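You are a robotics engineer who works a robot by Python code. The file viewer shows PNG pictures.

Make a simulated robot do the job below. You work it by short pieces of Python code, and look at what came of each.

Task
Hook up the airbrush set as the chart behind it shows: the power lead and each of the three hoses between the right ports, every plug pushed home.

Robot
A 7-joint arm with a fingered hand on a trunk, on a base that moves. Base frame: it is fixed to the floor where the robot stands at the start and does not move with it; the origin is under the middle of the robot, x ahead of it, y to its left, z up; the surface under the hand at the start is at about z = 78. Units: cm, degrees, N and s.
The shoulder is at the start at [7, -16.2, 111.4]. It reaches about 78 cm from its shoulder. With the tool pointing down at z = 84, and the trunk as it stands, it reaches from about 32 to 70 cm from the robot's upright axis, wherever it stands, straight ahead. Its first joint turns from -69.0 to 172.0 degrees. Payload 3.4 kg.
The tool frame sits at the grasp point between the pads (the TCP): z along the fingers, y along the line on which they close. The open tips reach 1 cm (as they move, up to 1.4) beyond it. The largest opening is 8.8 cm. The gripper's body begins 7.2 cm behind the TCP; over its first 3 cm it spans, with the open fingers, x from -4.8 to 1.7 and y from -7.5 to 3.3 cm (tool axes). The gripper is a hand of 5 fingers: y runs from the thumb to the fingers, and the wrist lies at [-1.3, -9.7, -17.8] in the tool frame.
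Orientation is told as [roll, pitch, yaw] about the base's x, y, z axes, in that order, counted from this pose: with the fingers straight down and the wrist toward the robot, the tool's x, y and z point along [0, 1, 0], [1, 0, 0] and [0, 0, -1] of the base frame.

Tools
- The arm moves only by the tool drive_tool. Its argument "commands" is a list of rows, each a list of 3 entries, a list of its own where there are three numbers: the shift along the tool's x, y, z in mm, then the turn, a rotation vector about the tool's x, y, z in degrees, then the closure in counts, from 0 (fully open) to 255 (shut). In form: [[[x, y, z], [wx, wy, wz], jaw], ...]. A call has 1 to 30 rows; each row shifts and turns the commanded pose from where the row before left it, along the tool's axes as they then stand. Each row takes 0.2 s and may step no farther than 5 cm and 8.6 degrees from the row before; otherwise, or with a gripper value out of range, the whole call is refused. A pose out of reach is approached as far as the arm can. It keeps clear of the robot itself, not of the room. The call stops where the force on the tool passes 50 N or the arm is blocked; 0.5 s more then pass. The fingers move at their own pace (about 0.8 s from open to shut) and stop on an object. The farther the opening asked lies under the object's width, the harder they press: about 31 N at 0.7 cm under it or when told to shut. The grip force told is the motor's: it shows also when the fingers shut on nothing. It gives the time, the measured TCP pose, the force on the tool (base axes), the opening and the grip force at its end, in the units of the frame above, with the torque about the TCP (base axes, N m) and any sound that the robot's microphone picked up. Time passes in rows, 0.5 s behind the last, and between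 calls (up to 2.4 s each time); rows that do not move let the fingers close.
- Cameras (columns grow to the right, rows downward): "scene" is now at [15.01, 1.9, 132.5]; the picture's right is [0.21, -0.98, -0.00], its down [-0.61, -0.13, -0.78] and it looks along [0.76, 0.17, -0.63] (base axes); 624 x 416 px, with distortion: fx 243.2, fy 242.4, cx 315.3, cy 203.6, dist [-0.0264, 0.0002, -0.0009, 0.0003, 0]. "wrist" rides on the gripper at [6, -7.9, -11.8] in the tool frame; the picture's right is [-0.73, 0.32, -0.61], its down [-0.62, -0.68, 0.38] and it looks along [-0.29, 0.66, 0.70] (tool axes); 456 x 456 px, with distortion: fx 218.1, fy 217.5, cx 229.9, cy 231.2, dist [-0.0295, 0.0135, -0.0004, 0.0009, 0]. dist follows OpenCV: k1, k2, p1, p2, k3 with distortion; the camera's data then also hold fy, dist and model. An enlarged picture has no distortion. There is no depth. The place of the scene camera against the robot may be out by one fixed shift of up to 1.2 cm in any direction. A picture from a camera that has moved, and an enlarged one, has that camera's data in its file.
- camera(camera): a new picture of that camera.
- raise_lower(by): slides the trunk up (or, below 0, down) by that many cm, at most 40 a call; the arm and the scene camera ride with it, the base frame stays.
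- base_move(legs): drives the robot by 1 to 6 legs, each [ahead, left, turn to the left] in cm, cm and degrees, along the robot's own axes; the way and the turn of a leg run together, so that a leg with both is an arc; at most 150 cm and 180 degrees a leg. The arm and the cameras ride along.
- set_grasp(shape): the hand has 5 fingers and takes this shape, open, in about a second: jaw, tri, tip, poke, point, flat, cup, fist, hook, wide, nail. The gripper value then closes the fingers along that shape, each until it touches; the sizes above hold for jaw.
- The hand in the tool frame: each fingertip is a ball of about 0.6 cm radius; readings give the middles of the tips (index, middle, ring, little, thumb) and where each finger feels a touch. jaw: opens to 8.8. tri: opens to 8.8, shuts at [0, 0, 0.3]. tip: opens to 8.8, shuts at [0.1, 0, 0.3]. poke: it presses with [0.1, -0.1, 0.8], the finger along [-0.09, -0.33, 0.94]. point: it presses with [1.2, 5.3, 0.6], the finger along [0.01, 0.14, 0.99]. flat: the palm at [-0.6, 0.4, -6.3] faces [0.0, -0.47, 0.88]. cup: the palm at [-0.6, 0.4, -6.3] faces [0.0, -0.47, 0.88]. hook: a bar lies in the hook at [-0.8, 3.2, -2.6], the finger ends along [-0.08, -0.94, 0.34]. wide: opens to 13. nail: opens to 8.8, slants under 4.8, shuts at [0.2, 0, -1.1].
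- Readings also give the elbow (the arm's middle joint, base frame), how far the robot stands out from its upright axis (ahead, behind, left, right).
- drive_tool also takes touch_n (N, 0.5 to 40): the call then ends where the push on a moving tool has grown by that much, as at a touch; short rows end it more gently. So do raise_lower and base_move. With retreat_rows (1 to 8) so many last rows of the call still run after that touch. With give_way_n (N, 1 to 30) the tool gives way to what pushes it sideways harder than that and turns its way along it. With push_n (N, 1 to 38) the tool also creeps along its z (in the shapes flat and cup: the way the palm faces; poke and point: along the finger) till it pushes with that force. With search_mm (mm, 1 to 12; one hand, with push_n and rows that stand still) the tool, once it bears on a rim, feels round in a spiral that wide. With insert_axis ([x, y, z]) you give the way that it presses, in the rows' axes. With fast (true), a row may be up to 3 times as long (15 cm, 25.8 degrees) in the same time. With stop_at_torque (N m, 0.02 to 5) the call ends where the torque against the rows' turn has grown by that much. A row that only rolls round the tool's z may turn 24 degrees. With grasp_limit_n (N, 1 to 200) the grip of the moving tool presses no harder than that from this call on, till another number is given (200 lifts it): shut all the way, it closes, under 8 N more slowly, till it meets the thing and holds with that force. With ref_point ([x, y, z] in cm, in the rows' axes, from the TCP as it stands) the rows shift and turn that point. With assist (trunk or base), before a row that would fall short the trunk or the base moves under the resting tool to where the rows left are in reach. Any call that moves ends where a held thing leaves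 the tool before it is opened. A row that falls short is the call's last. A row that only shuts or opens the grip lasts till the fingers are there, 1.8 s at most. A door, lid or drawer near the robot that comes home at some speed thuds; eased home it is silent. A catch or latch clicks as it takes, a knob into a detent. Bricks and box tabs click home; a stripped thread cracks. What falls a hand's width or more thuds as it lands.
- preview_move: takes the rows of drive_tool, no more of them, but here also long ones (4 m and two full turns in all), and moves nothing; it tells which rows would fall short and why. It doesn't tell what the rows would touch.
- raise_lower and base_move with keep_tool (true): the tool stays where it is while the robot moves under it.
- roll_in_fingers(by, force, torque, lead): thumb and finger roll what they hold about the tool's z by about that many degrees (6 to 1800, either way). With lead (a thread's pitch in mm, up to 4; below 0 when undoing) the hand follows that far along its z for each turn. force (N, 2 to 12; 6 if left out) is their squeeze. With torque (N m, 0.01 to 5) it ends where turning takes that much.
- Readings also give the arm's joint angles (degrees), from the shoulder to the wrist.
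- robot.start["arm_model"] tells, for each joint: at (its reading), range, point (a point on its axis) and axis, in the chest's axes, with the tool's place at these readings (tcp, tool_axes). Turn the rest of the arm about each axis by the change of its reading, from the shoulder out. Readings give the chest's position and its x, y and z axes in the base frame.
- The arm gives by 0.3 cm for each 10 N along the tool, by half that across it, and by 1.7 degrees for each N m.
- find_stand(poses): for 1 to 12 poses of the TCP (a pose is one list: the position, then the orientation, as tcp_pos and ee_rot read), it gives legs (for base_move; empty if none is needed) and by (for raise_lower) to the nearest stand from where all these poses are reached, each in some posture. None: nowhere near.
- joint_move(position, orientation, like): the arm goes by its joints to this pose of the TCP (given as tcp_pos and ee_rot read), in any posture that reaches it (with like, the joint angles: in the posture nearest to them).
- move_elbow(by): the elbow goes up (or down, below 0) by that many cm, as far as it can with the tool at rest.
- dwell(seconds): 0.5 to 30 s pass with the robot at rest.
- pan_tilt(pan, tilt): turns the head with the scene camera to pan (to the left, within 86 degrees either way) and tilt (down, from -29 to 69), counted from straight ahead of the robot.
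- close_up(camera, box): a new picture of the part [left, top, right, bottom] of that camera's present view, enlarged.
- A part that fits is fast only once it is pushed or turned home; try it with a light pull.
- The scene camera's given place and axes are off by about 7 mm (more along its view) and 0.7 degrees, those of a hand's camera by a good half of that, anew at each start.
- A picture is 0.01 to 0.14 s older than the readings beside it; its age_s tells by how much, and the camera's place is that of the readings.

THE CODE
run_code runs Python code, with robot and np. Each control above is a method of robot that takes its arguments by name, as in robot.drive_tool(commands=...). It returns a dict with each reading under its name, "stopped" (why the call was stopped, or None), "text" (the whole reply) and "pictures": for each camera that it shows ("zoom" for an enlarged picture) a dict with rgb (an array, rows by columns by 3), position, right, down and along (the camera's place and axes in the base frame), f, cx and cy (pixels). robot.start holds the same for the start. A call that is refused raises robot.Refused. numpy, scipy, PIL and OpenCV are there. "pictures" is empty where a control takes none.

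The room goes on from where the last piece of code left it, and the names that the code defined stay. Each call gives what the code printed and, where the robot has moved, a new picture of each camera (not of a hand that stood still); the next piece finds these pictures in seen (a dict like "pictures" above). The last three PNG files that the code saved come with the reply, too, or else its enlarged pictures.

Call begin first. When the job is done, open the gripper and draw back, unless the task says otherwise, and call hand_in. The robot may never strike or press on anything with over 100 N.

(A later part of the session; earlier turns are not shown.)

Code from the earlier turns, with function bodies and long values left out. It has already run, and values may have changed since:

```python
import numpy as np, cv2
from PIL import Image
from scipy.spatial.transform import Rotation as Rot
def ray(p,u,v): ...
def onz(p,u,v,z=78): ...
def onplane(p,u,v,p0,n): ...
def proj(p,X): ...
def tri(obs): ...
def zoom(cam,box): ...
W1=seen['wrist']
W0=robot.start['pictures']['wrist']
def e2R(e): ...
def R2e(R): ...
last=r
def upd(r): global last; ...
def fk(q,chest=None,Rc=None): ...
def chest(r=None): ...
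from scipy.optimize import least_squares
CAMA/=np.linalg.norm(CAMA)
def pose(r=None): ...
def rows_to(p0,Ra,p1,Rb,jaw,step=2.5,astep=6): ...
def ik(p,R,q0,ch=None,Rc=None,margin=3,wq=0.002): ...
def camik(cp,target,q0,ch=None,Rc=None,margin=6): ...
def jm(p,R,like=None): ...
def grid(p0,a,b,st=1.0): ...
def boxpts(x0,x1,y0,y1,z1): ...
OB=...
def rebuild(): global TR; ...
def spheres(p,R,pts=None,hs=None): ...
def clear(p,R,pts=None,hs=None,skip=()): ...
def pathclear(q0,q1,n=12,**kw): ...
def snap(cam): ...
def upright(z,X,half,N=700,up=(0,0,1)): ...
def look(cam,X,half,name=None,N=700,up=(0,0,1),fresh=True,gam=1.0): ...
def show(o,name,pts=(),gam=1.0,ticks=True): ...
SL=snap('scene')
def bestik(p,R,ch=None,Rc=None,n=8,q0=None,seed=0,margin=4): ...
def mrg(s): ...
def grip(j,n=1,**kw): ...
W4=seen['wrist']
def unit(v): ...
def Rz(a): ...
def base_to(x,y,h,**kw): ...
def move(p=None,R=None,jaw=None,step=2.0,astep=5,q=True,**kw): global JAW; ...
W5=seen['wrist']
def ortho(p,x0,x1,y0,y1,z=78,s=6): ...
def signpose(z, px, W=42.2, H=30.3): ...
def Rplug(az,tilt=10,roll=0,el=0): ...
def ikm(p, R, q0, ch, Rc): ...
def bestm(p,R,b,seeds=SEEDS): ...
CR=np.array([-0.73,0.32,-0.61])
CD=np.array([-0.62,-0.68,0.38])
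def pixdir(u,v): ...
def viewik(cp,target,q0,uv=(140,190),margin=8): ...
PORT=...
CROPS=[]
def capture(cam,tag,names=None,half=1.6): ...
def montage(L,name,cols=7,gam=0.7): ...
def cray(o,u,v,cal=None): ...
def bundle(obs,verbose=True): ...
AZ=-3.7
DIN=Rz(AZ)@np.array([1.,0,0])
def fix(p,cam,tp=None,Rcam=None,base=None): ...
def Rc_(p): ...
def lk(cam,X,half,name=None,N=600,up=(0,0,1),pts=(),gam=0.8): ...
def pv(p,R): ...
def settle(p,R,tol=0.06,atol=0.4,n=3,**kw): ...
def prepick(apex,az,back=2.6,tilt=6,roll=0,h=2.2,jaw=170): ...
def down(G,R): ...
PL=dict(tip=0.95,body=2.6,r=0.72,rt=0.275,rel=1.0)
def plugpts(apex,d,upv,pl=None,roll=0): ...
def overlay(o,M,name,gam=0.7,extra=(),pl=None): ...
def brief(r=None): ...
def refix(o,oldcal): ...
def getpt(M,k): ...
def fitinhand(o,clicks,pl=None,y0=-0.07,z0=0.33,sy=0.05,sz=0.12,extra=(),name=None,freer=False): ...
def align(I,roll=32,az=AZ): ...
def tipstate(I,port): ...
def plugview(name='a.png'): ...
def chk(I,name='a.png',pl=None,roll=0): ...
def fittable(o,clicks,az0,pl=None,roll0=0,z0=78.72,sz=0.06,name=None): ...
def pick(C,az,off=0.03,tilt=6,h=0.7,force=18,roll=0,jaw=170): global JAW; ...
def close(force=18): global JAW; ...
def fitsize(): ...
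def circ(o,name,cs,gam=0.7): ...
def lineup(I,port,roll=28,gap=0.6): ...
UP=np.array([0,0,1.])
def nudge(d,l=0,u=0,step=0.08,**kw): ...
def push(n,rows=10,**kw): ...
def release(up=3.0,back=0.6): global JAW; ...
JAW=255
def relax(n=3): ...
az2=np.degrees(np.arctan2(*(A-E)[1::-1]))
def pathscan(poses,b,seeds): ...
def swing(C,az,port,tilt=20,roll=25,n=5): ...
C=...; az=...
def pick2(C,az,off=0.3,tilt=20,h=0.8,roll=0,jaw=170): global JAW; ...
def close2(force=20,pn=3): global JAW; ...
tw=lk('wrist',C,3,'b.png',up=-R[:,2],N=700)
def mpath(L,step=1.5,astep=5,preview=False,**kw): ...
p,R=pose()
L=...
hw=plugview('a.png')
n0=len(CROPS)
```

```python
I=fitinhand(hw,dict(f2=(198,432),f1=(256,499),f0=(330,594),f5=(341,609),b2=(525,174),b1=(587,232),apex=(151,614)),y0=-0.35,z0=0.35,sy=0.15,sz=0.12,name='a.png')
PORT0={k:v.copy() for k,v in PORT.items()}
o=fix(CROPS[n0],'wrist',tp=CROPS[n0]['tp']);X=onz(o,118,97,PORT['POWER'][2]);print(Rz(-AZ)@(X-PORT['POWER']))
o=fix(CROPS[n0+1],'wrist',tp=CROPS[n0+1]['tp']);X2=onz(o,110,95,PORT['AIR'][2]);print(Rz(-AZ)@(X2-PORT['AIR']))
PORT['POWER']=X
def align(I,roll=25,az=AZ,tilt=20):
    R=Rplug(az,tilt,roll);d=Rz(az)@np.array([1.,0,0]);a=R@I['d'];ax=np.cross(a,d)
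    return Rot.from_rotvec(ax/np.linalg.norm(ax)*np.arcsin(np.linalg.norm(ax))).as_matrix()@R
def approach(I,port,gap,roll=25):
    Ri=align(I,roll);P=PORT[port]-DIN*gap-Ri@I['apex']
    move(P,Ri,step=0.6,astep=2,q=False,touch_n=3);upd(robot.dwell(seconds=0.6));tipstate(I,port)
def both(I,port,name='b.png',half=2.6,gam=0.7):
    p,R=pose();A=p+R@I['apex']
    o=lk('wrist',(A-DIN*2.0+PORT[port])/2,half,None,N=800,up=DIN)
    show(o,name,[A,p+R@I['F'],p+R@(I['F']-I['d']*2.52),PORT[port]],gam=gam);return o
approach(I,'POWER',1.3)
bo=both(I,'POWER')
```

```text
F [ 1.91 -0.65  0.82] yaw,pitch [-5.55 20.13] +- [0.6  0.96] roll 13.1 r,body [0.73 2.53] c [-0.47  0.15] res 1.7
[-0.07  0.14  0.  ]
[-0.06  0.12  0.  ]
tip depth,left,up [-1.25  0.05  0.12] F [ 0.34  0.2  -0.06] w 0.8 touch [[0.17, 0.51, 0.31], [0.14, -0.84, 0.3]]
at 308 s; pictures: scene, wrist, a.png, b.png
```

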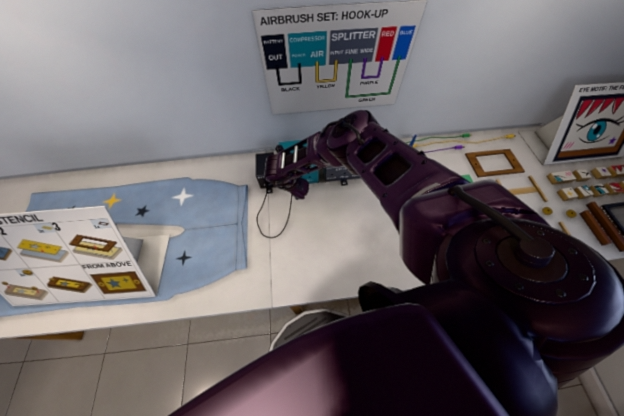

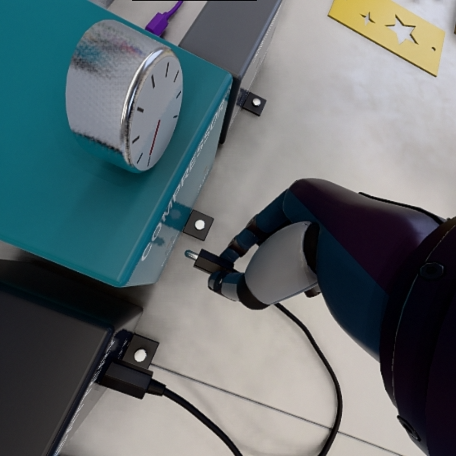

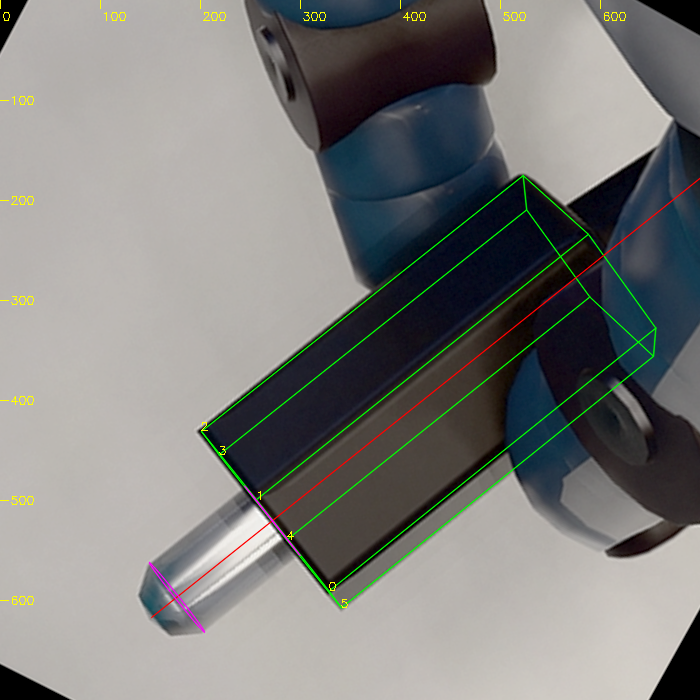

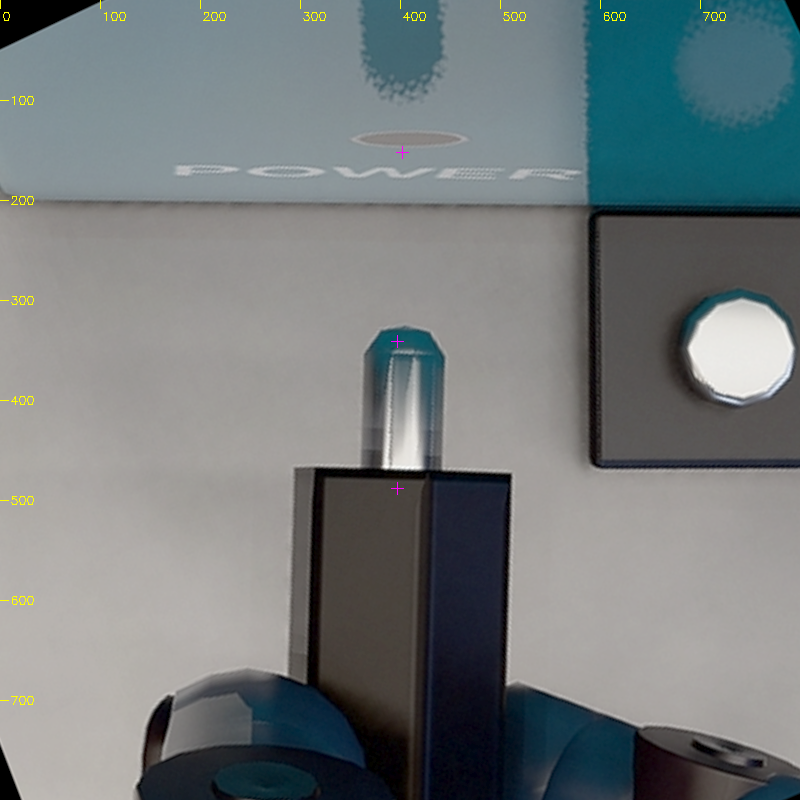

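```python
nudge(0.9,-0.03,-0.08,step=0.2);tipstate(I,'POWER')
nudge(1.0,step=0.07,touch_n=3);tipstate(I,'POWER')
bo=both(I,'POWER')
```

```text
tip depth,left,up [-0.29  0.19 -0.06] F [ 0.19 -0.1   0.  ] w 0.8 touch [[0.19, 0.49, 0.31], [0.1, -0.84, 0.36]]
stopped in row 14: the force on the tool changed by as much as was ask
tip depth,left,up [ 0.34  0.26 -0.07] F [-0.35  0.98  0.8 ] w 0.69 touch [[0.07, 0.66, 0.27], [0.15, -0.71, 0.16]]
at 314 s; pictures: scene, wrist, b.png
```

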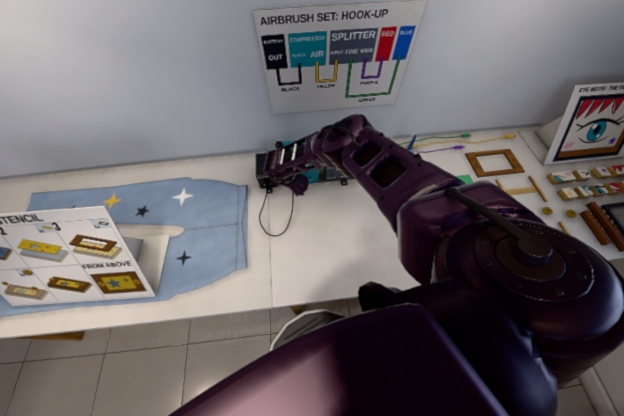

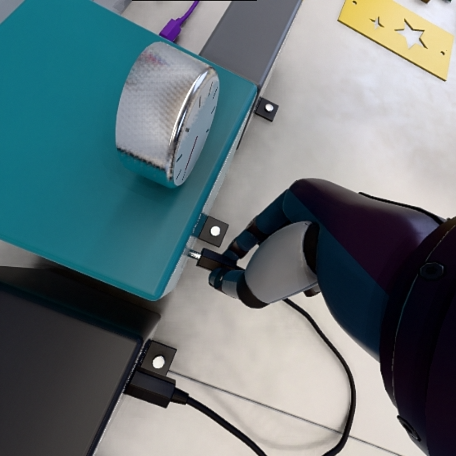

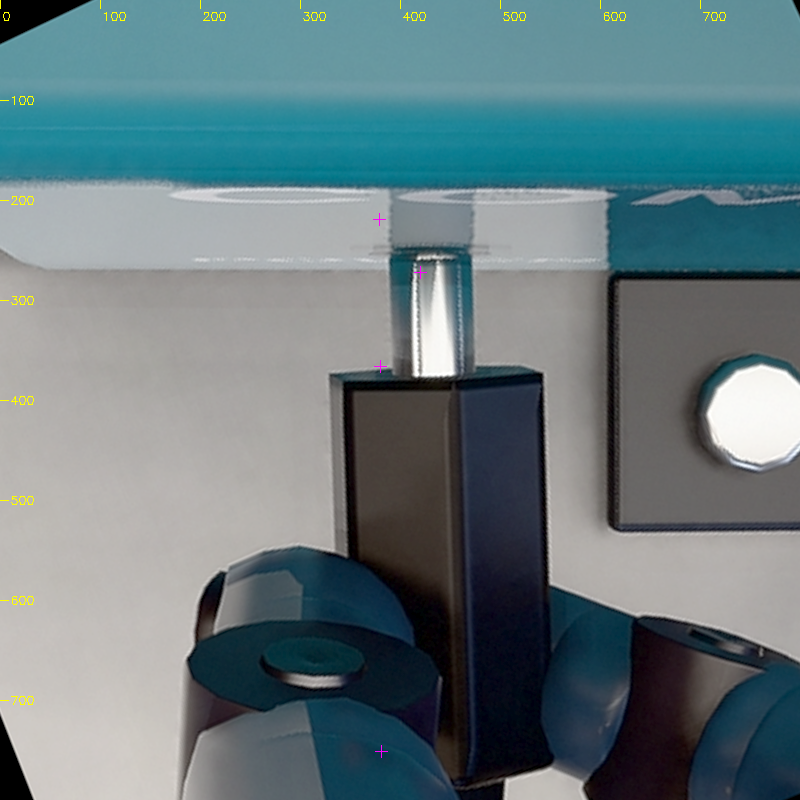

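```python
nudge(0.1,0.03,0.12);tipstate(I,'POWER')
r=grip(255,n=3,grasp_limit_n=21);print(r['finger_force'])
r=push(10,rows=10);tipstate(I,'POWER');print(r['finger_force'])
bo=both(I,'POWER')
```

```text
tip depth,left,up [0.44 0.23 0.08] F [-2.3  -0.25 -0.38] w 0.62 touch [[0.04, 0.68, 0.41], [0.19, -0.57, 0.22]]
9.3
tip depth,left,up [0.93 0.15 0.08] F [-6.13 -0.79 -0.49] w 0.51 touch [[0.12, 0.83, 0.38], [-0.03, -0.39, 0.11]]
21.3
at 319 s; pictures: scene, wrist, b.png
```

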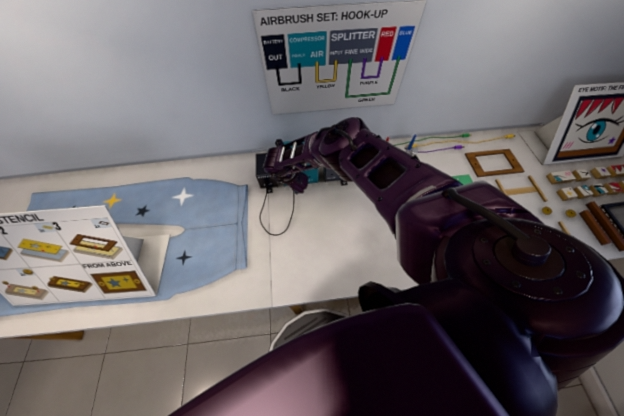

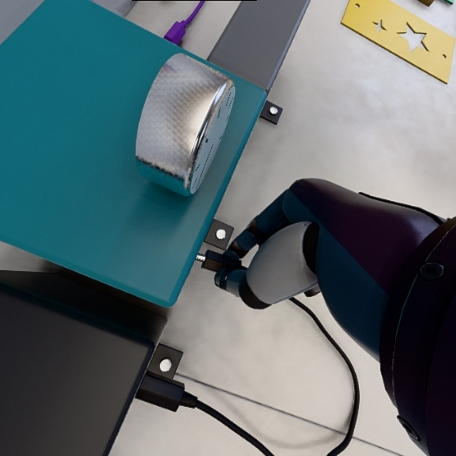

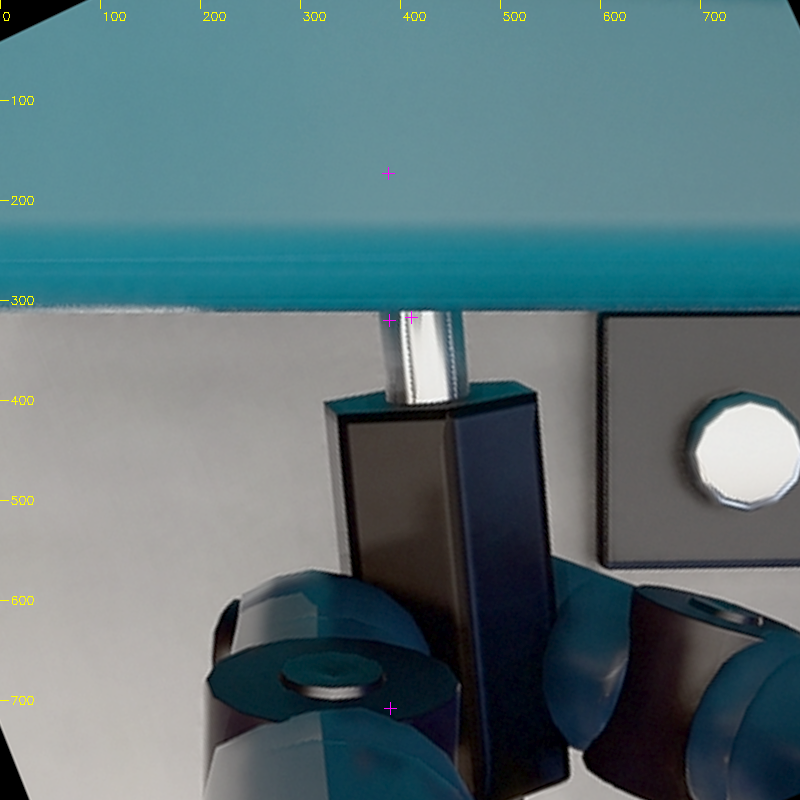

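```python
nudge(-0.12,0.25,0.2);tipstate(I,'POWER')
bo=both(I,'POWER')
```

```text
tip depth,left,up [0.8  0.49 0.36] F [-8.37 -0.1  -0.64] w 0.53 touch [[0.18, 0.8, 0.39], [0.13, -0.56, 0.19]]
at 321 s; pictures: scene, wrist, b.png
```

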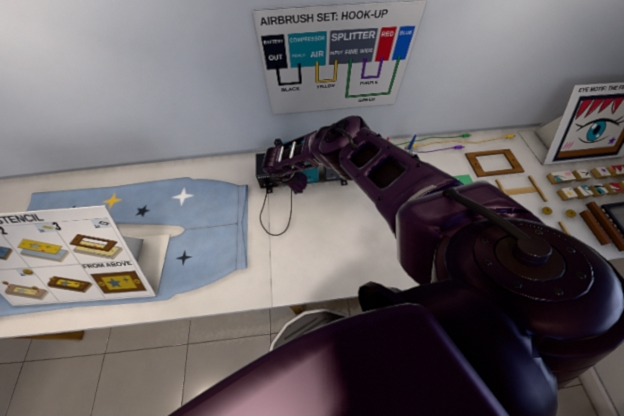

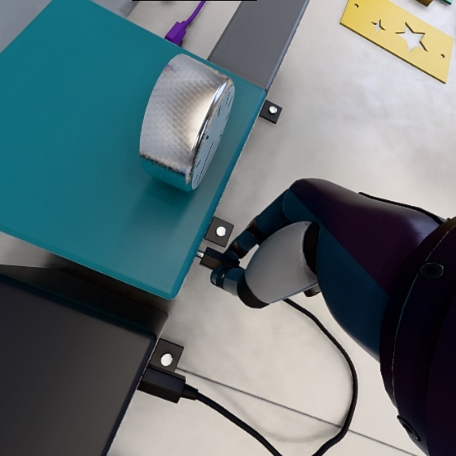

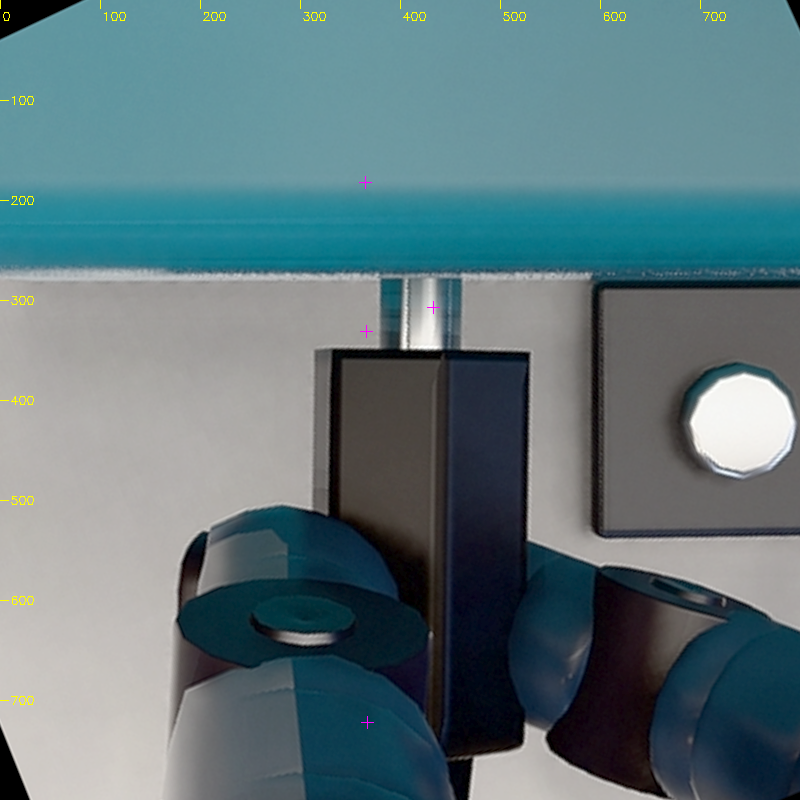

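```python
r=push(13,rows=12);tipstate(I,'POWER');print(r['finger_force'])
bo=both(I,'POWER')
```

```text
heard : snap
tip depth,left,up [1.16 0.23 0.3 ] F [-10.57  -0.97  -0.71] w 0.49 touch [[0.07, 0.85, 0.38], [0.11, -0.49, 0.21]]
21.4
at 323 s; pictures: scene, wrist, b.png
```

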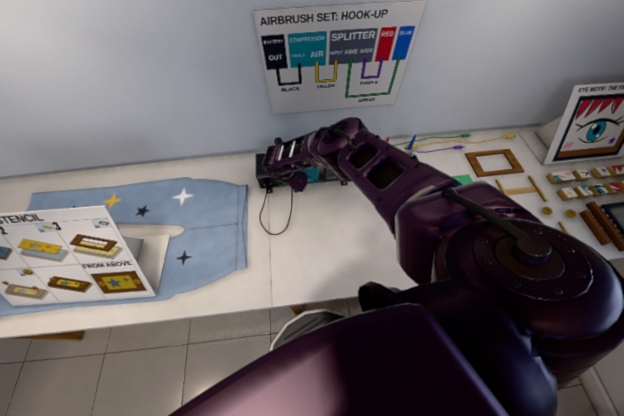

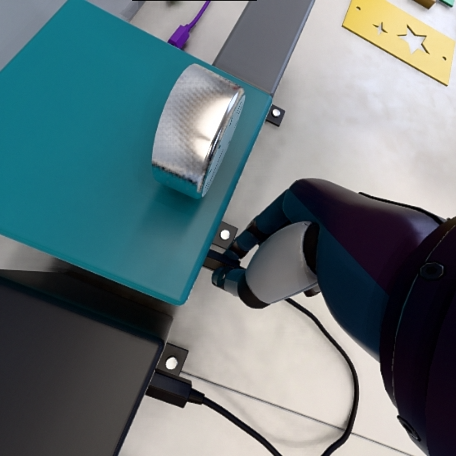

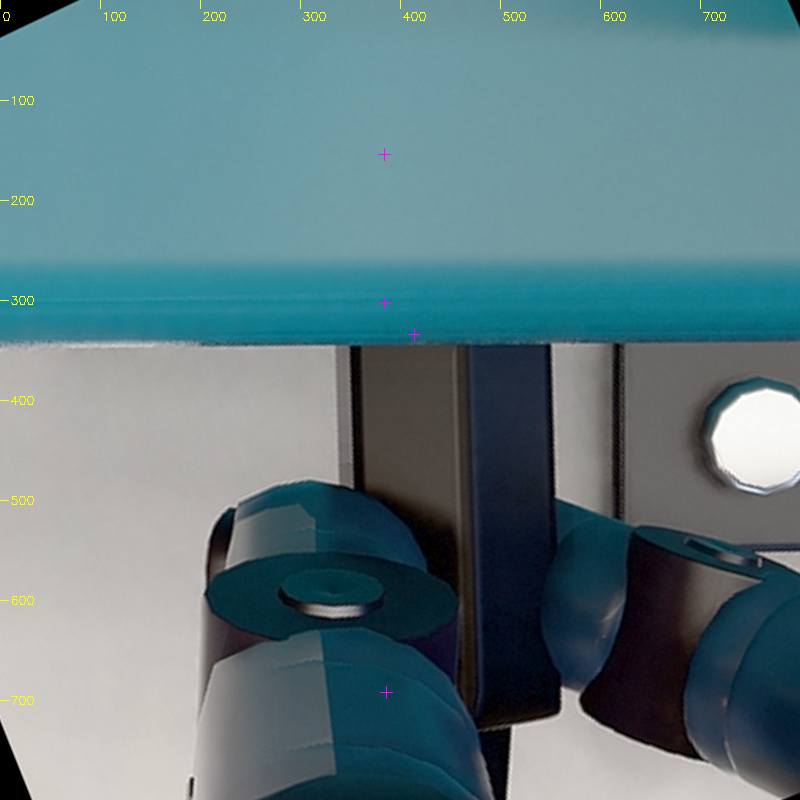

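```python
r=push(16,rows=6);tipstate(I,'POWER')
relax();release(up=3.5,back=0.3)
upd(robot.dwell(seconds=0.5))
vw=lk('wrist',PORT['POWER']-DIN*1.5,3,'a.png',up=DIN,gam=0.6)
p,R=pose();move(p+[-4,0,8],R,step=1.5,q=False)
o=lk('wrist',[90,-25,78.6],20,'b.png',up=(1,0,0),N=800)
```

```text
tip depth,left,up [1.48 0.36 0.12] F [-11.95  -0.84  -1.46] w 0.5 touch [[0.16, 0.81, 0.4], [-0.11, -0.49, 0.1]]
relaxed [-3.13, -0.26, -2.61]
at 336 s; pictures: scene, wrist, a.png, b.png
```

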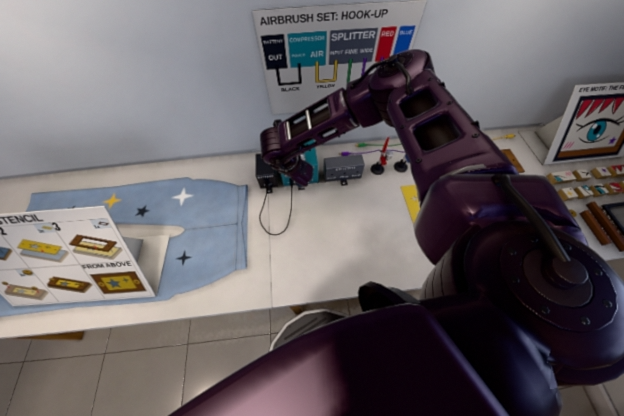

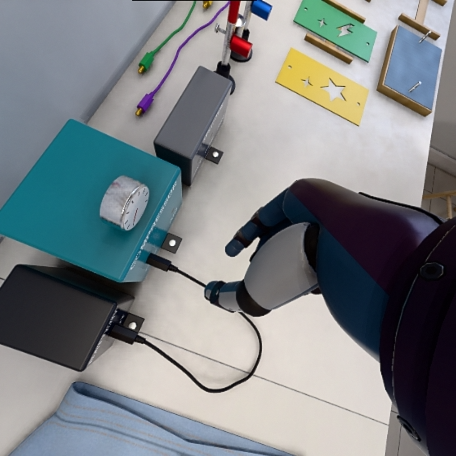

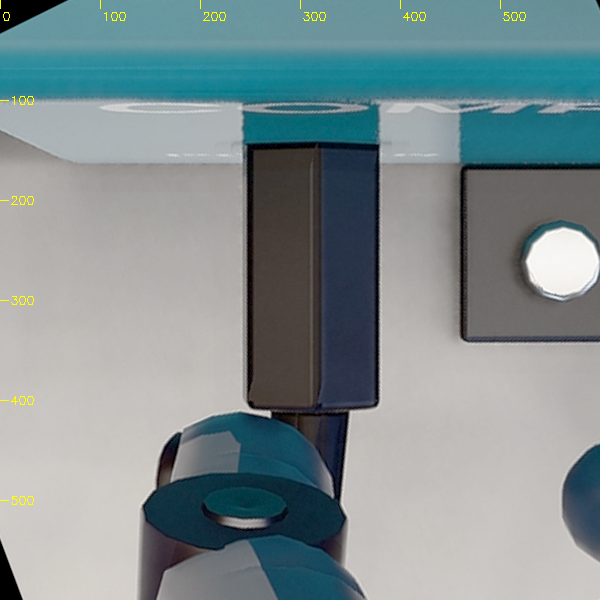

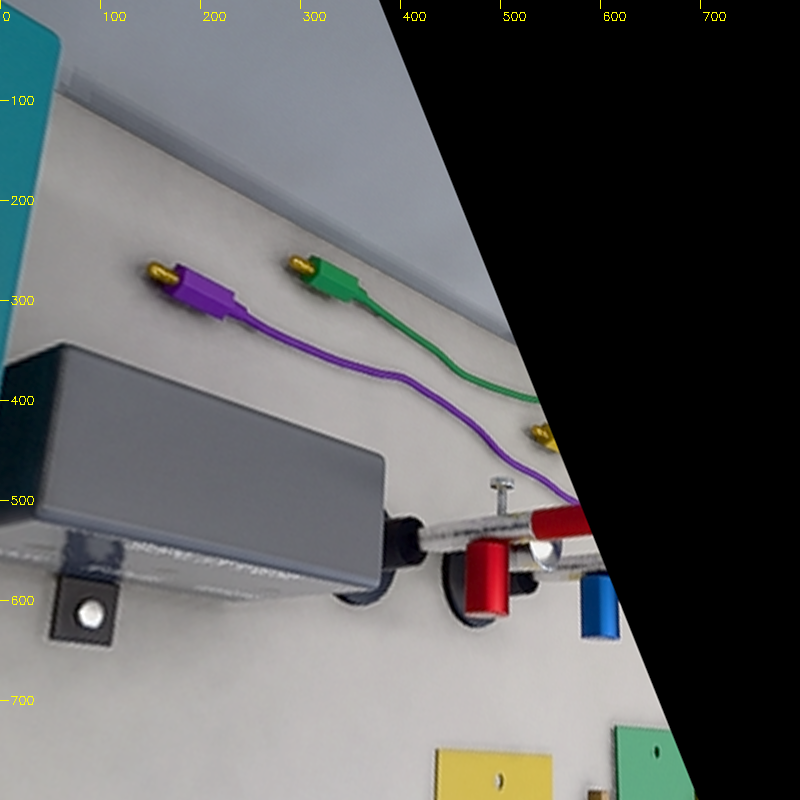

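```python
wn=Rz(AZ+0.7)@np.array([1.,0,0])
Xs=onplane(W4,370,63,[97.3,0,100],wn);print('shelf back edge',Xs, onplane(W4,450,75,[97.3,0,100],wn))
print('front edge',onz(W4,330,12,Xs[2]),onz(W4,268,25,Xs[2]))
print('SL',onz(SL,500,10,Xs[2]),onz(SL,272,3,Xs[2]))
p,R=pose();move(p+[-6,0,10],R,step=2,q=False)
base_to(20,-28,25)
r=upd(robot.pan_tilt(pan=-30,tilt=45))
```

```text
shelf back edge [ 99.07  33.84 161.4 ] [ 97.55   4.78 161.34]
front edge [ 82.33  44.61 161.4 ] [ 87.59 123.44 161.4 ]
SL [161.16  61.44 161.4 ] [ -55.59 -218.12  161.4 ]
t 340.4 tcp [68.79, -24.06, 104.01] rot [16.9, 24.9, -94.5] F [0.0, 0.0, -0.5] w 2.37 ff 0.0 stop None
   q [102.9, 38.0, -128.6, 115.8, -104.0, 74.8, 27.7] elb [63.53, -43.91, 137.19] base [20.45, -27.23, 25.0] chz 133.11
at 342 s; pictures: scene, wrist
```

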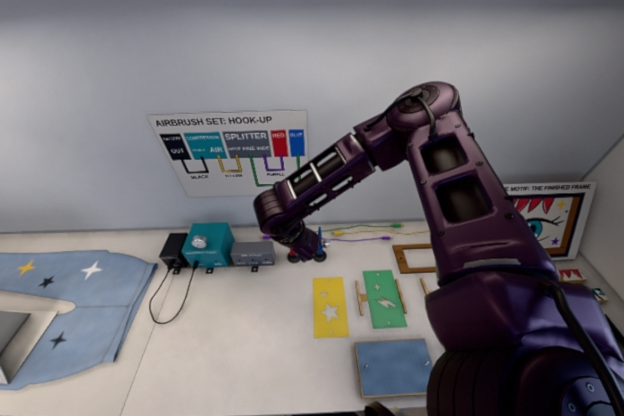

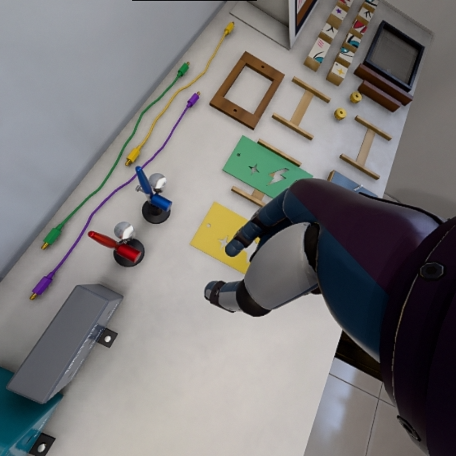

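```python
def zf(cam,box):
    p=snap(cam);return fix(zoom(cam,box),cam,Rcam=Rc_(p))
za=zf('wrist',[10,130,190,310]);zb=zf('wrist',[100,10,280,190])
Image.fromarray(np.vstack([ortho(za,76,100,-48,-5,78.5,s=25)[:,:1075],ortho(zb,76,100,-88,-45,78.5,s=25)[:,:1075]])).save('a.png')
WREF=fix(snap('wrist'),'wrist')
```

```text
at 342 s; pictures: a.png
```

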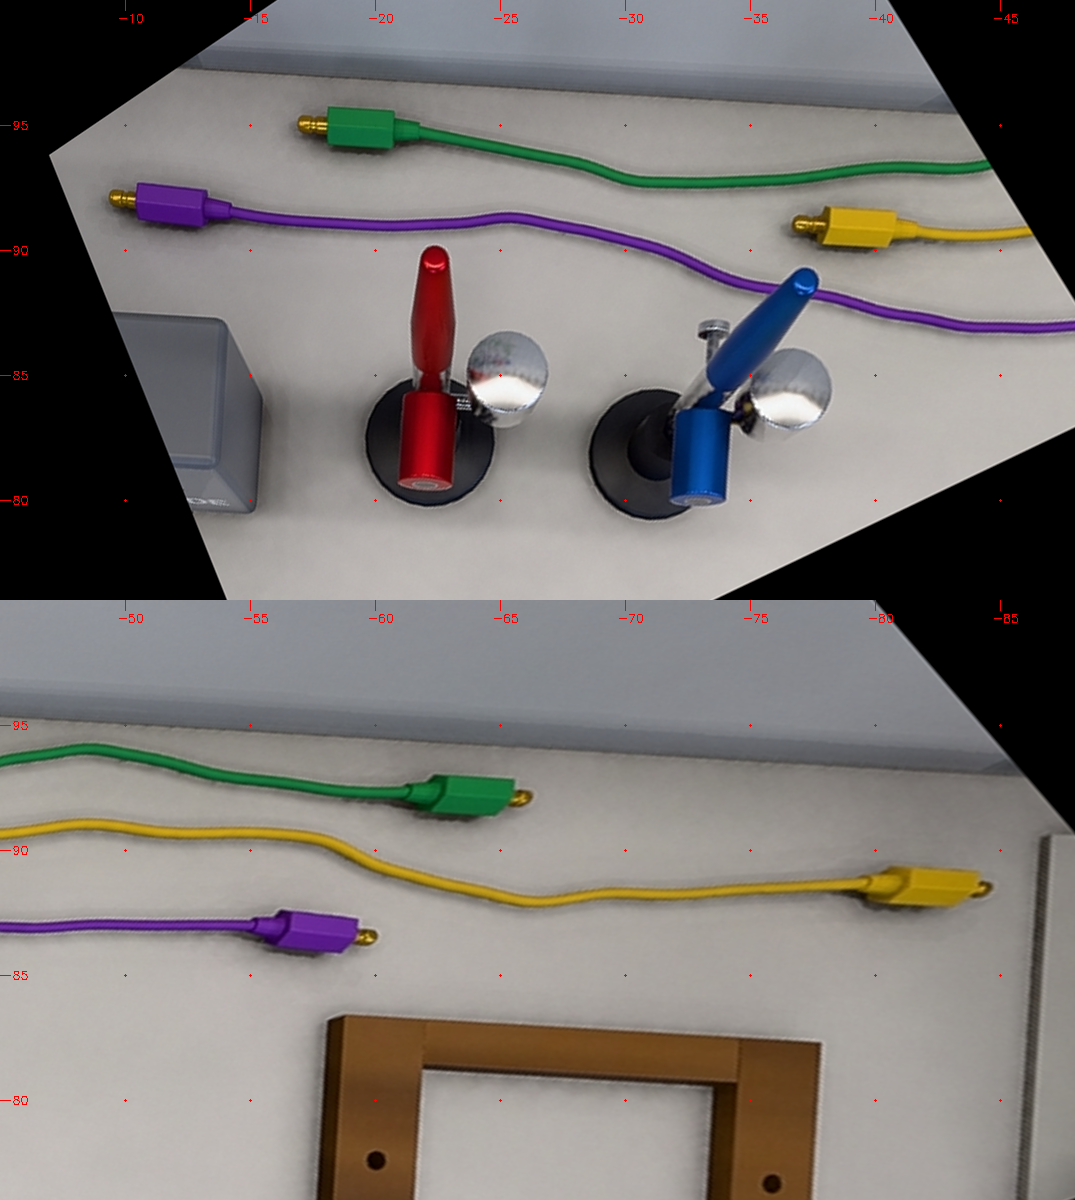

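```python
def cyl(c,r,z0,z1): return np.array([[c[0]+r*np.cos(a),c[1]+r*np.sin(a),z] for a in np.linspace(0,2*np.pi,10) for z in np.arange(z0,z1+0.1,0.7)])
for n,c in (('red',(82.4,-22.2)),('blue',(81.85,-31.2))):
    OB[n]=np.vstack([cyl(c,0.7,78,95),cyl((c[0]+0.2,c[1]-2.5),1.3,84,87),cyl((c[0]-2.5,c[1]+0.15),1,84.7,86.6),cyl((c[0]+2,c[1]),0.5,86,87),cyl(c,2.6,78,78.6)])
OB['spl']=boxpts(79.3,85.3,-15.6,-1.8,85.7);OB['shelf']=grid([74,-120,160],[24,0,0],[0,240,0],2);OB['eye']=boxpts(70,92,-125,-85,108);rebuild()
HS=[([0.1,1.8,0.3],0.7),([0,-1.8,0.2],0.75),([0.2,2.6,-1.2],0.8),([0.4,3.3,-3.2],0.85),([0.5,2.5,-6.8],1.2),([0,-2.9,-1.3],0.9),([0,-3.6,-3.5],1.2),([0,-4,-6],1.7),
 ([-1,2.6,-3.2],0.9),([-2.3,2.4,-3.6],0.9),([-3.6,2,-4.2],0.9),([-2.5,1.6,-7],1.8),([-1.5,-2,-9],3.3),([-1.3,-6.4,-13.4],3.8),([6,-8.6,-12.6],2.6),([6.8,-9.5,-13.6],2.6)]
def clear(p,R,pts=None,hs=None,skip=()):
    S=spheres(p,R,pts,hs);C=np.array([s[0] for s in S]);rr=np.array([s[1] for s in S])
    out={k:float((t.query(C)[0]-rr).min()) for k,t in TR.items() if k not in skip}
    out['wall']=float((98.3+0.058*C[:,1]-C[:,0]-rr).min())
    out['table']=float((C[:,2]-78-rr).min())
    return {k:round(v,1) for k,v in out.items() if v<12}
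b=(*last['robot x, y, heading'],)
Ry=Rplug(88,20,0)
for cz in (112,118,124):
    for seeds in ([[70,30,-110,60,30,-30,90]],[[70,30,-110,60,-140,30,-80]]):
        o_=bestm([90.9,-39.8,79],Ry,(*b,cz),seeds)
        if o_: print(cz,o_[0],clear(*fk(o_[0][1],np.array([b[0],b[1],cz]),Rz(b[2]))))
for P,R in [([84,-45,131],Rplug(88,20,0,el=30)),([84,-45,131],Rplug(88,20,-30,el=0)),([84,-45,131],Rplug(88,20,-50,el=0)),([70,-43,131],Rplug(88,20,-50,el=20)),([70,-43,131],Rplug(45,20,0,el=40))]:
    for seeds in ([[70,30,-110,60,30,-30,90]],[[70,30,-110,60,-140,30,-80]]):
        o_=bestm(P,R,(*b,144),seeds)
        if o_: print(P,R2e(R),o_[0],clear(*fk(o_[0][1],np.array([b[0],b[1],144]),Rz(b[2]))))
```

```text
112 (35, array([  80.,   61., -112.,   66.,   86.,  -19.,   48.])) {'red': 10.9, 'blue': 3.1, 'wall': 0.8, 'table': 0.2}
112 (35, array([  80.,   61., -112.,   66.,  -94.,   19., -132.])) {'red': 10.9, 'blue': 3.1, 'wall': 0.8, 'table': 0.2}
118 (35, array([  71.,   55., -112.,   55.,  101.,  -12.,   34.])) {'red': 11.3, 'blue': 3.5, 'wall': 0.8, 'table': 0.2}
118 (28, array([  63.,   56.,  -96.,   55.,  -90.,   17., -144.])) {'red': 11.2, 'blue': 3.5, 'wall': 0.9, 'table': 0.1}
124 (24, array([  64.,   43., -123.,   35.,    3.,   11.,  144.])) {'red': 11.1, 'blue': 3.3, 'wall': 0.8, 'table': 0.2}
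124 (8, array([  68.,   40., -139.,   35., -143.,  -12.,  -57.])) {'red': 10.7, 'blue': 2.8, 'wall': 0.7, 'table': 0.2}
[84, -45, 131] [50.  0. -2.] (38, array([ 94.,  91., -99.,  88., 126., -33.,  20.])) {'wall': 7.6}
[84, -45, 131] [50.  0. -2.] (13, array([ 108.,   91., -113.,   88.,  -55.,   33., -159.])) {'wall': 7.5}
[84, -45, 131] [ 20. -30.  -2.] (31, array([  92.,   96., -100.,  113.,   26.,  -30.,   86.])) {'wall': 9.1}
[84, -45, 131] [ 20. -30.  -2.] (12, array([ 109.,   96., -115.,  113., -152.,   31.,  -98.])) {'wall': 9.0}
[84, -45, 131] [ 20. -50.  -2.] (28, array([  85.,   96., -107.,  116.,  -36.,  -37.,  135.])) {'wall': 9.9}
[70, -43, 131] [ 49.52 -46.04 -24.18] (2, array([  89.,  112., -126.,  142.,  -54.,  -53.,  153.])) {}
at 342 s; pictures: none, as the robot has not moved
```

```python
Rct=np.array([CR,CD,CAMA]).T
def fixw(p):
    R=Rc_(p)@np.linalg.inv(Rct);return fix(p,'wrist',tp=(None,R))
print(tri([(fixw(W0),263,184),(fixw(W1),204,227),(fixw(W5),339,192)]))
print(tri([(fixw(W0),148,64),(fixw(W1),119,142),(fixw(W5),161,22)]))
print(onz(za,*proj(za,[96.9,-19.5,78.5]),78))
q=np.array(last['joint angles']);print(q)
b=(*last['robot x, y, heading'],)
Ry=Rplug(88,20,0)
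for cz in (122,133):
  for P in ([72,-43,100],[85,-43,95],[90,-41,86]):
    o_=bestm(P,Ry,(*b,cz),[[70,30,-110,60,30,-30,90],[70,30,-110,60,-140,30,-80]]);print(cz,P,o_)
```

```text
(array([ 95.44, -28.21,  95.33]), [1.36, 0.28, 1.46])
(array([99.78, 12.99, 95.18]), [0.06, 0.39, 0.36])
[ 97.21 -19.47  78.  ]
[ 102.9   38.  -128.6  115.8 -104.    74.8   27.7]
122 [72, -43, 100] [(18, array([  95.,  101., -107.,  126.,   56.,  -46.,   73.])), (18, array([  95.,  101., -108.,  126., -124.,   46., -107.]))]
122 [85, -43, 95] [(35, array([  90.,   78., -112.,   90.,   70.,  -29.,   60.])), (35, array([  90.,   78., -112.,   90., -110.,   29., -120.]))]
122 [90, -41, 86] [(35, array([  75.,   61., -112.,   64.,   88.,  -15.,   46.])), (35, array([  75.,   61., -112.,   64.,  -92.,   15., -134.]))]
133 [72, -43, 100] [(27, array([  74.,   91., -112.,  117.,   22.,  -30.,  103.])), (6, array([  75.,   91., -113.,  117., -158.,   30.,  -77.]))]
133 [85, -43, 95] [(35, array([  72.,   69., -112.,   77.,   54.,  -12.,   78.])), (35, array([  72.,   69., -112.,   77., -126.,   12., -102.]))]
133 [90, -41, 86] [(28, array([  58.,   42., -115.,   30.,    2.,   13.,  140.])), (12, array([  62.,   40., -135.,   30., -143.,  -15.,  -59.]))]
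at 342 s; pictures: none, as the robot has not moved
```

```python
def clear(p,R,pts=None,hs=None,skip=()):
    S=spheres(p,R,pts,hs);C=np.array([s[0] for s in S]);rr=np.array([s[1] for s in S])
    out={k:float((t.query(C)[0]-rr).min()) for k,t in TR.items() if k not in skip}
    out['wall']=float((98.9+0.06*C[:,1]-C[:,0]-rr).min())
    out['table']=float((C[:,2]-78-rr).min())
    return {k:round(v,1) for k,v in out.items() if v<12}
def now(): print('clear',clear(*fk(last['joint angles'],*chest())))
L=[([76,-36,104],Rplug(45,20,12)),([82,-44,102],Ry)]
mpath(L,preview=True);mpath(L,step=2.5,astep=6)
r=upd(robot.raise_lower(by=-12));brief();now()
mpath([([89.5,-41,83.5],Ry)],preview=True)
mpath([([89.5,-41,83.5],Ry)],touch_n=4);now()
r=grip(185);JAW=185
tw=lk('wrist',[90.85,-39.4,78.7],3.5,'a.png',up=(1,0,0),N=700)
```

```text
every row is in reach

t 346.1 tcp [81.8, -43.97, 101.95] rot [20.1, 0.0, -1.8] F [0.0, -0.5, 0.0] w 2.37 ff 0.1 stop None
   q [108.0, 79.6, -139.0, 95.9, -122.1, 21.6, -105.3] elb [53.2, -62.47, 132.19] base [20.45, -27.22, 25.0] chz 131.76
t 348.1 tcp [81.9, -43.99, 90.08] rot [20.1, 0.1, -1.8] F [-0.7, 0.1, 0.0] w 2.37 ff 0.1 stop None
   q [107.2, 79.8, -138.1, 96.0, -122.3, 21.8, -105.3] elb [52.87, -62.87, 119.66] base [20.45, -27.22, 25.0] chz 119.84
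clear {'blue': 8.6, 'wall': 10.3, 'table': 11.2}
every row is in reach

t 353.4 tcp [89.51, -41.13, 83.47] rot [19.7, -0.1, -2.3] F [0.9, -0.5, 0.2] w 2.37 ff 0.1 stop None
   q [81.6, 60.7, -122.3, 66.8, -96.2, 11.6, -125.7] elb [59.43, -55.11, 115.26] base [20.45, -27.22, 25.0] chz 119.52
clear {'blue': 5.3, 'wall': 2.9, 'table': 4.8}
at 354 s; pictures: scene, wrist, a.png
```

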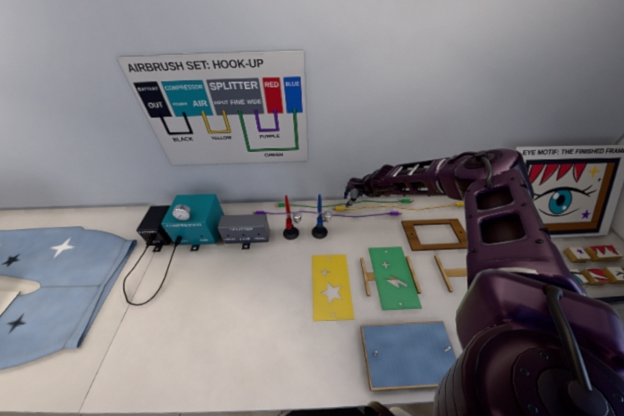

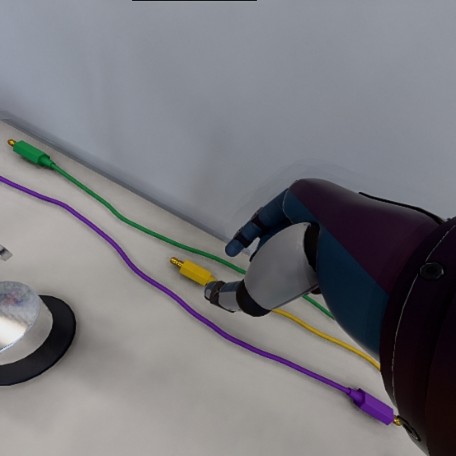

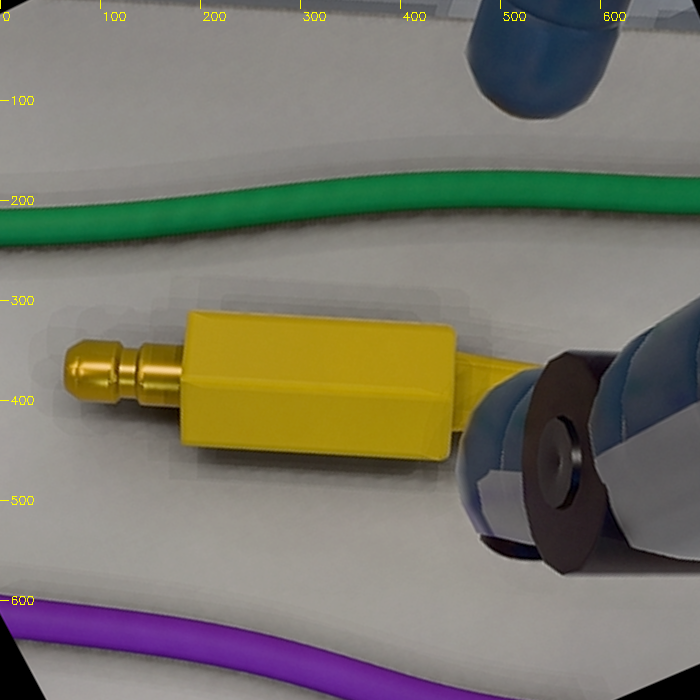

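```python
cl=dict(f2=(188,311),f1=(185,378),f0=(181,444),b2=(455,325),b1=(453,392),b0=(449,460),apex=(63,371))
def f(v):
    pl=dict(PL,r=v[5],body=v[6],tip=v[7]);d=Rz(v[3])@np.array([1.,0,0]);M=plugpts(v[:3]+d*(pl['body']/2+pl['tip']),d,UP,pl,v[4])
    return np.r_[np.concatenate([(proj(tw,getpt(M,k))-np.array(uv))/2 for k,uv in cl.items()]),(v[2]-78.68)/0.05]
s=least_squares(f,[90.8,-39.4,78.7,88,0,0.75,2.6,1.2]);print(s.x,s.fun.round(1))
PH=dict(tip=round(s.x[7],2),body=round(s.x[6],2),r=round(s.x[5],3),rt=0.3,rel=1.0)
C,az=fittable(tw,cl,88,pl=PH,z0=78.68)
G,R=pick2(C+[-0.05,0,0],az,off=0.15,jaw=185)
now()
tw=lk('wrist',C,3.5,'a.png',up=(1,0,0),N=700)
```

```text
[ 90.46 -39.11  78.68  86.76   2.18   0.75   2.59   1.26] [ 0.8  0.  -1.5 -0.2  0.7  0.3  0.2  0.   0.1  0.1 -0.3 -0.4 -0.   0.1
 -0. ]
centre [ 90.46 -39.1   78.68] az,el,roll [87.08  0.62  2.2 ] res 1.0
   err [0.05 0.03 0.6 ] 0.5 stopped in row 12: the force on the tool changed by as much as was asked; the commanded pose now lies on the row's line, as far along as the tool got
down err (along,left,up) [ 0.08  0.01 -0.04] [0.14, -0.52, 0.54] None
clear {'red': 10.5, 'blue': 2.5, 'wall': 1.8, 'table': 0.4}
at 360 s; pictures: scene, wrist, a.png
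```

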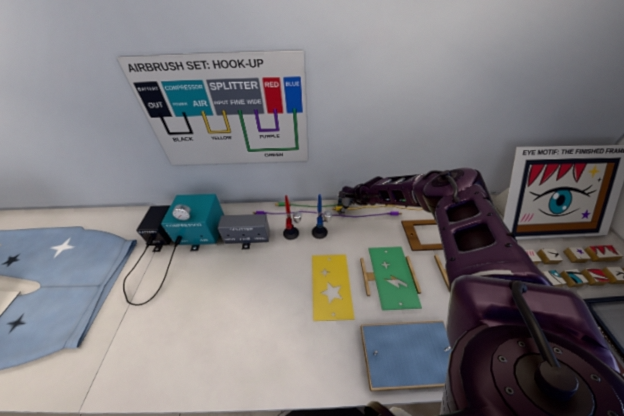

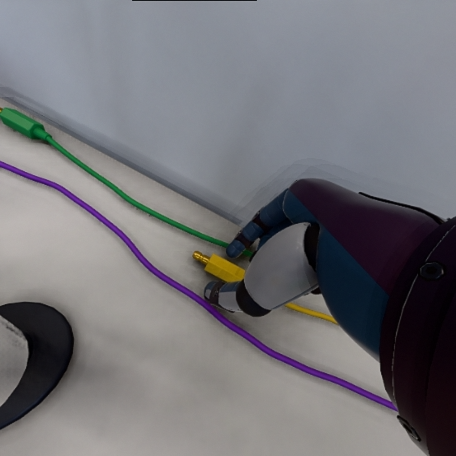

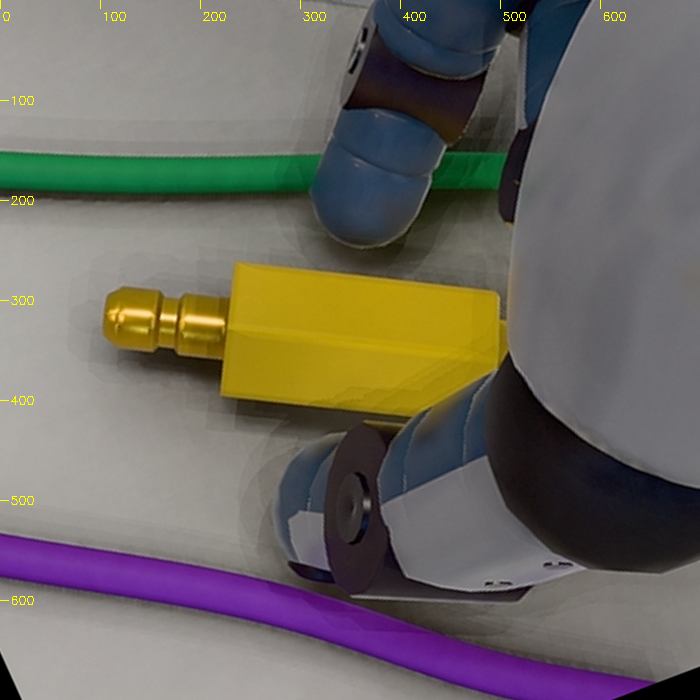

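```python
p,R=pose();d=Rz(az)@np.array([1.,0,0]);move(p-d*0.22+[0,0,0.05],R,step=0.15,q=False)
close2()
p,R=pose();move(p+[-0.5,-0.3,3],R,step=0.5,q=False);upd(robot.dwell(seconds=0.6))
print(last['grip_width'],last['finger_force'],last.get('touch'))
def plugview(name='a.png'):
    p,R=pose();return lk('wrist',p+R@np.array([1.1,-0.3,0.6]),2.4,name,up=-R[:,2],N=700)
hw=plugview('a.png')
```

```text
[90.6, -39.46, 79.08] 0.59 7.1 [-0.95, -0.2, 3.26] [[0.06, 0.58, 0.37], None, None, None, [0.04, -1.0, 0.5]]
[90.62, -39.45, 79.05] 0.45 20.6 [-1.15, 0.07, 2.64] [[0.11, 0.69, 0.33], [-0.76, -0.16, -4.88], [-2.04, -0.45, -5.54], [-3.09, -0.39, -5.98], [0.08, -1.14, 0.33]] [[0.12, 0.47, 0.4], None, None, None, [0.1, -0.74, 0.34]]
0.45 9.1 [[0.11, 0.52, 0.47], None, None, None, [0.12, -0.79, 0.33]]
at 367 s; pictures: scene, wrist, a.png
```

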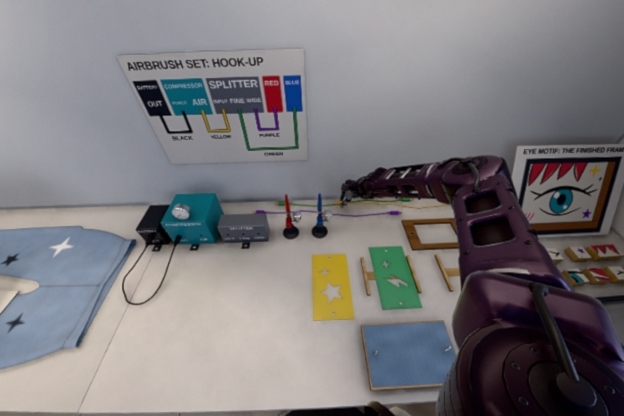

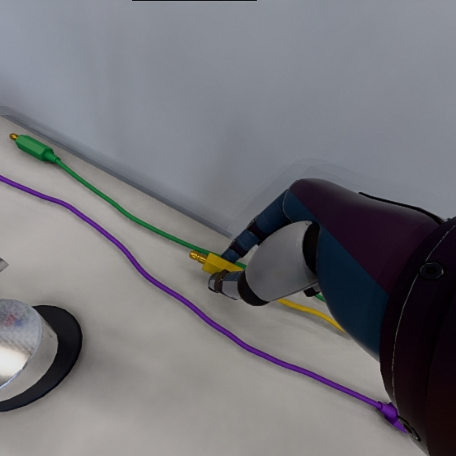

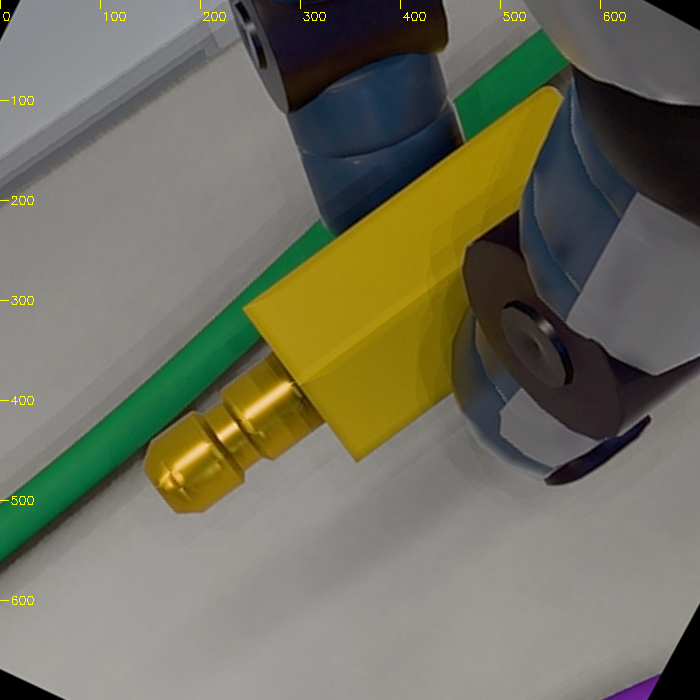

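```python
L=[([88.5,-44,92],Rplug(88,20,0,el=8)),([87.5,-51,107],Rplug(88,20,-5,el=25))]
mpath(L,preview=True);mpath(L,step=1.5,touch_n=4);now()
r=upd(robot.pan_tilt(pan=-40,tilt=40))
r=upd(robot.raise_lower(by=12,touch_n=5));brief()
```

```text
every row is in reach

t 379.2 tcp [87.59, -50.94, 107.1] rot [45.5, -4.7, -4.4] F [-0.1, 0.3, -0.1] w 0.63 ff 9.2 stop None
   q [87.8, 88.5, -89.9, 73.8, -50.8, 38.1, -171.0] elb [49.47, -65.24, 118.85] base [20.45, -27.22, 25.0] chz 118.94
    touch : [[0.14, 0.53, 0.36], None, None, None, [-0.04, -0.79, 0.32]]
clear {'wall': 4.6}
t 388.7 tcp [87.45, -50.92, 118.86] rot [45.5, -4.7, -4.4] F [-0.8, 0.1, -1.0] w 0.64 ff 9.2 stop None
   q [87.2, 88.6, -90.1, 74.0, -50.1, 37.5, -171.6] elb [49.12, -65.39, 130.96] base [20.45, -27.22, 25.0] chz 131.34
    touch : [[0.14, 0.49, 0.29], None, None, None, [0.04, -0.78, 0.28]]
at 389 s; pictures: scene, wrist
```

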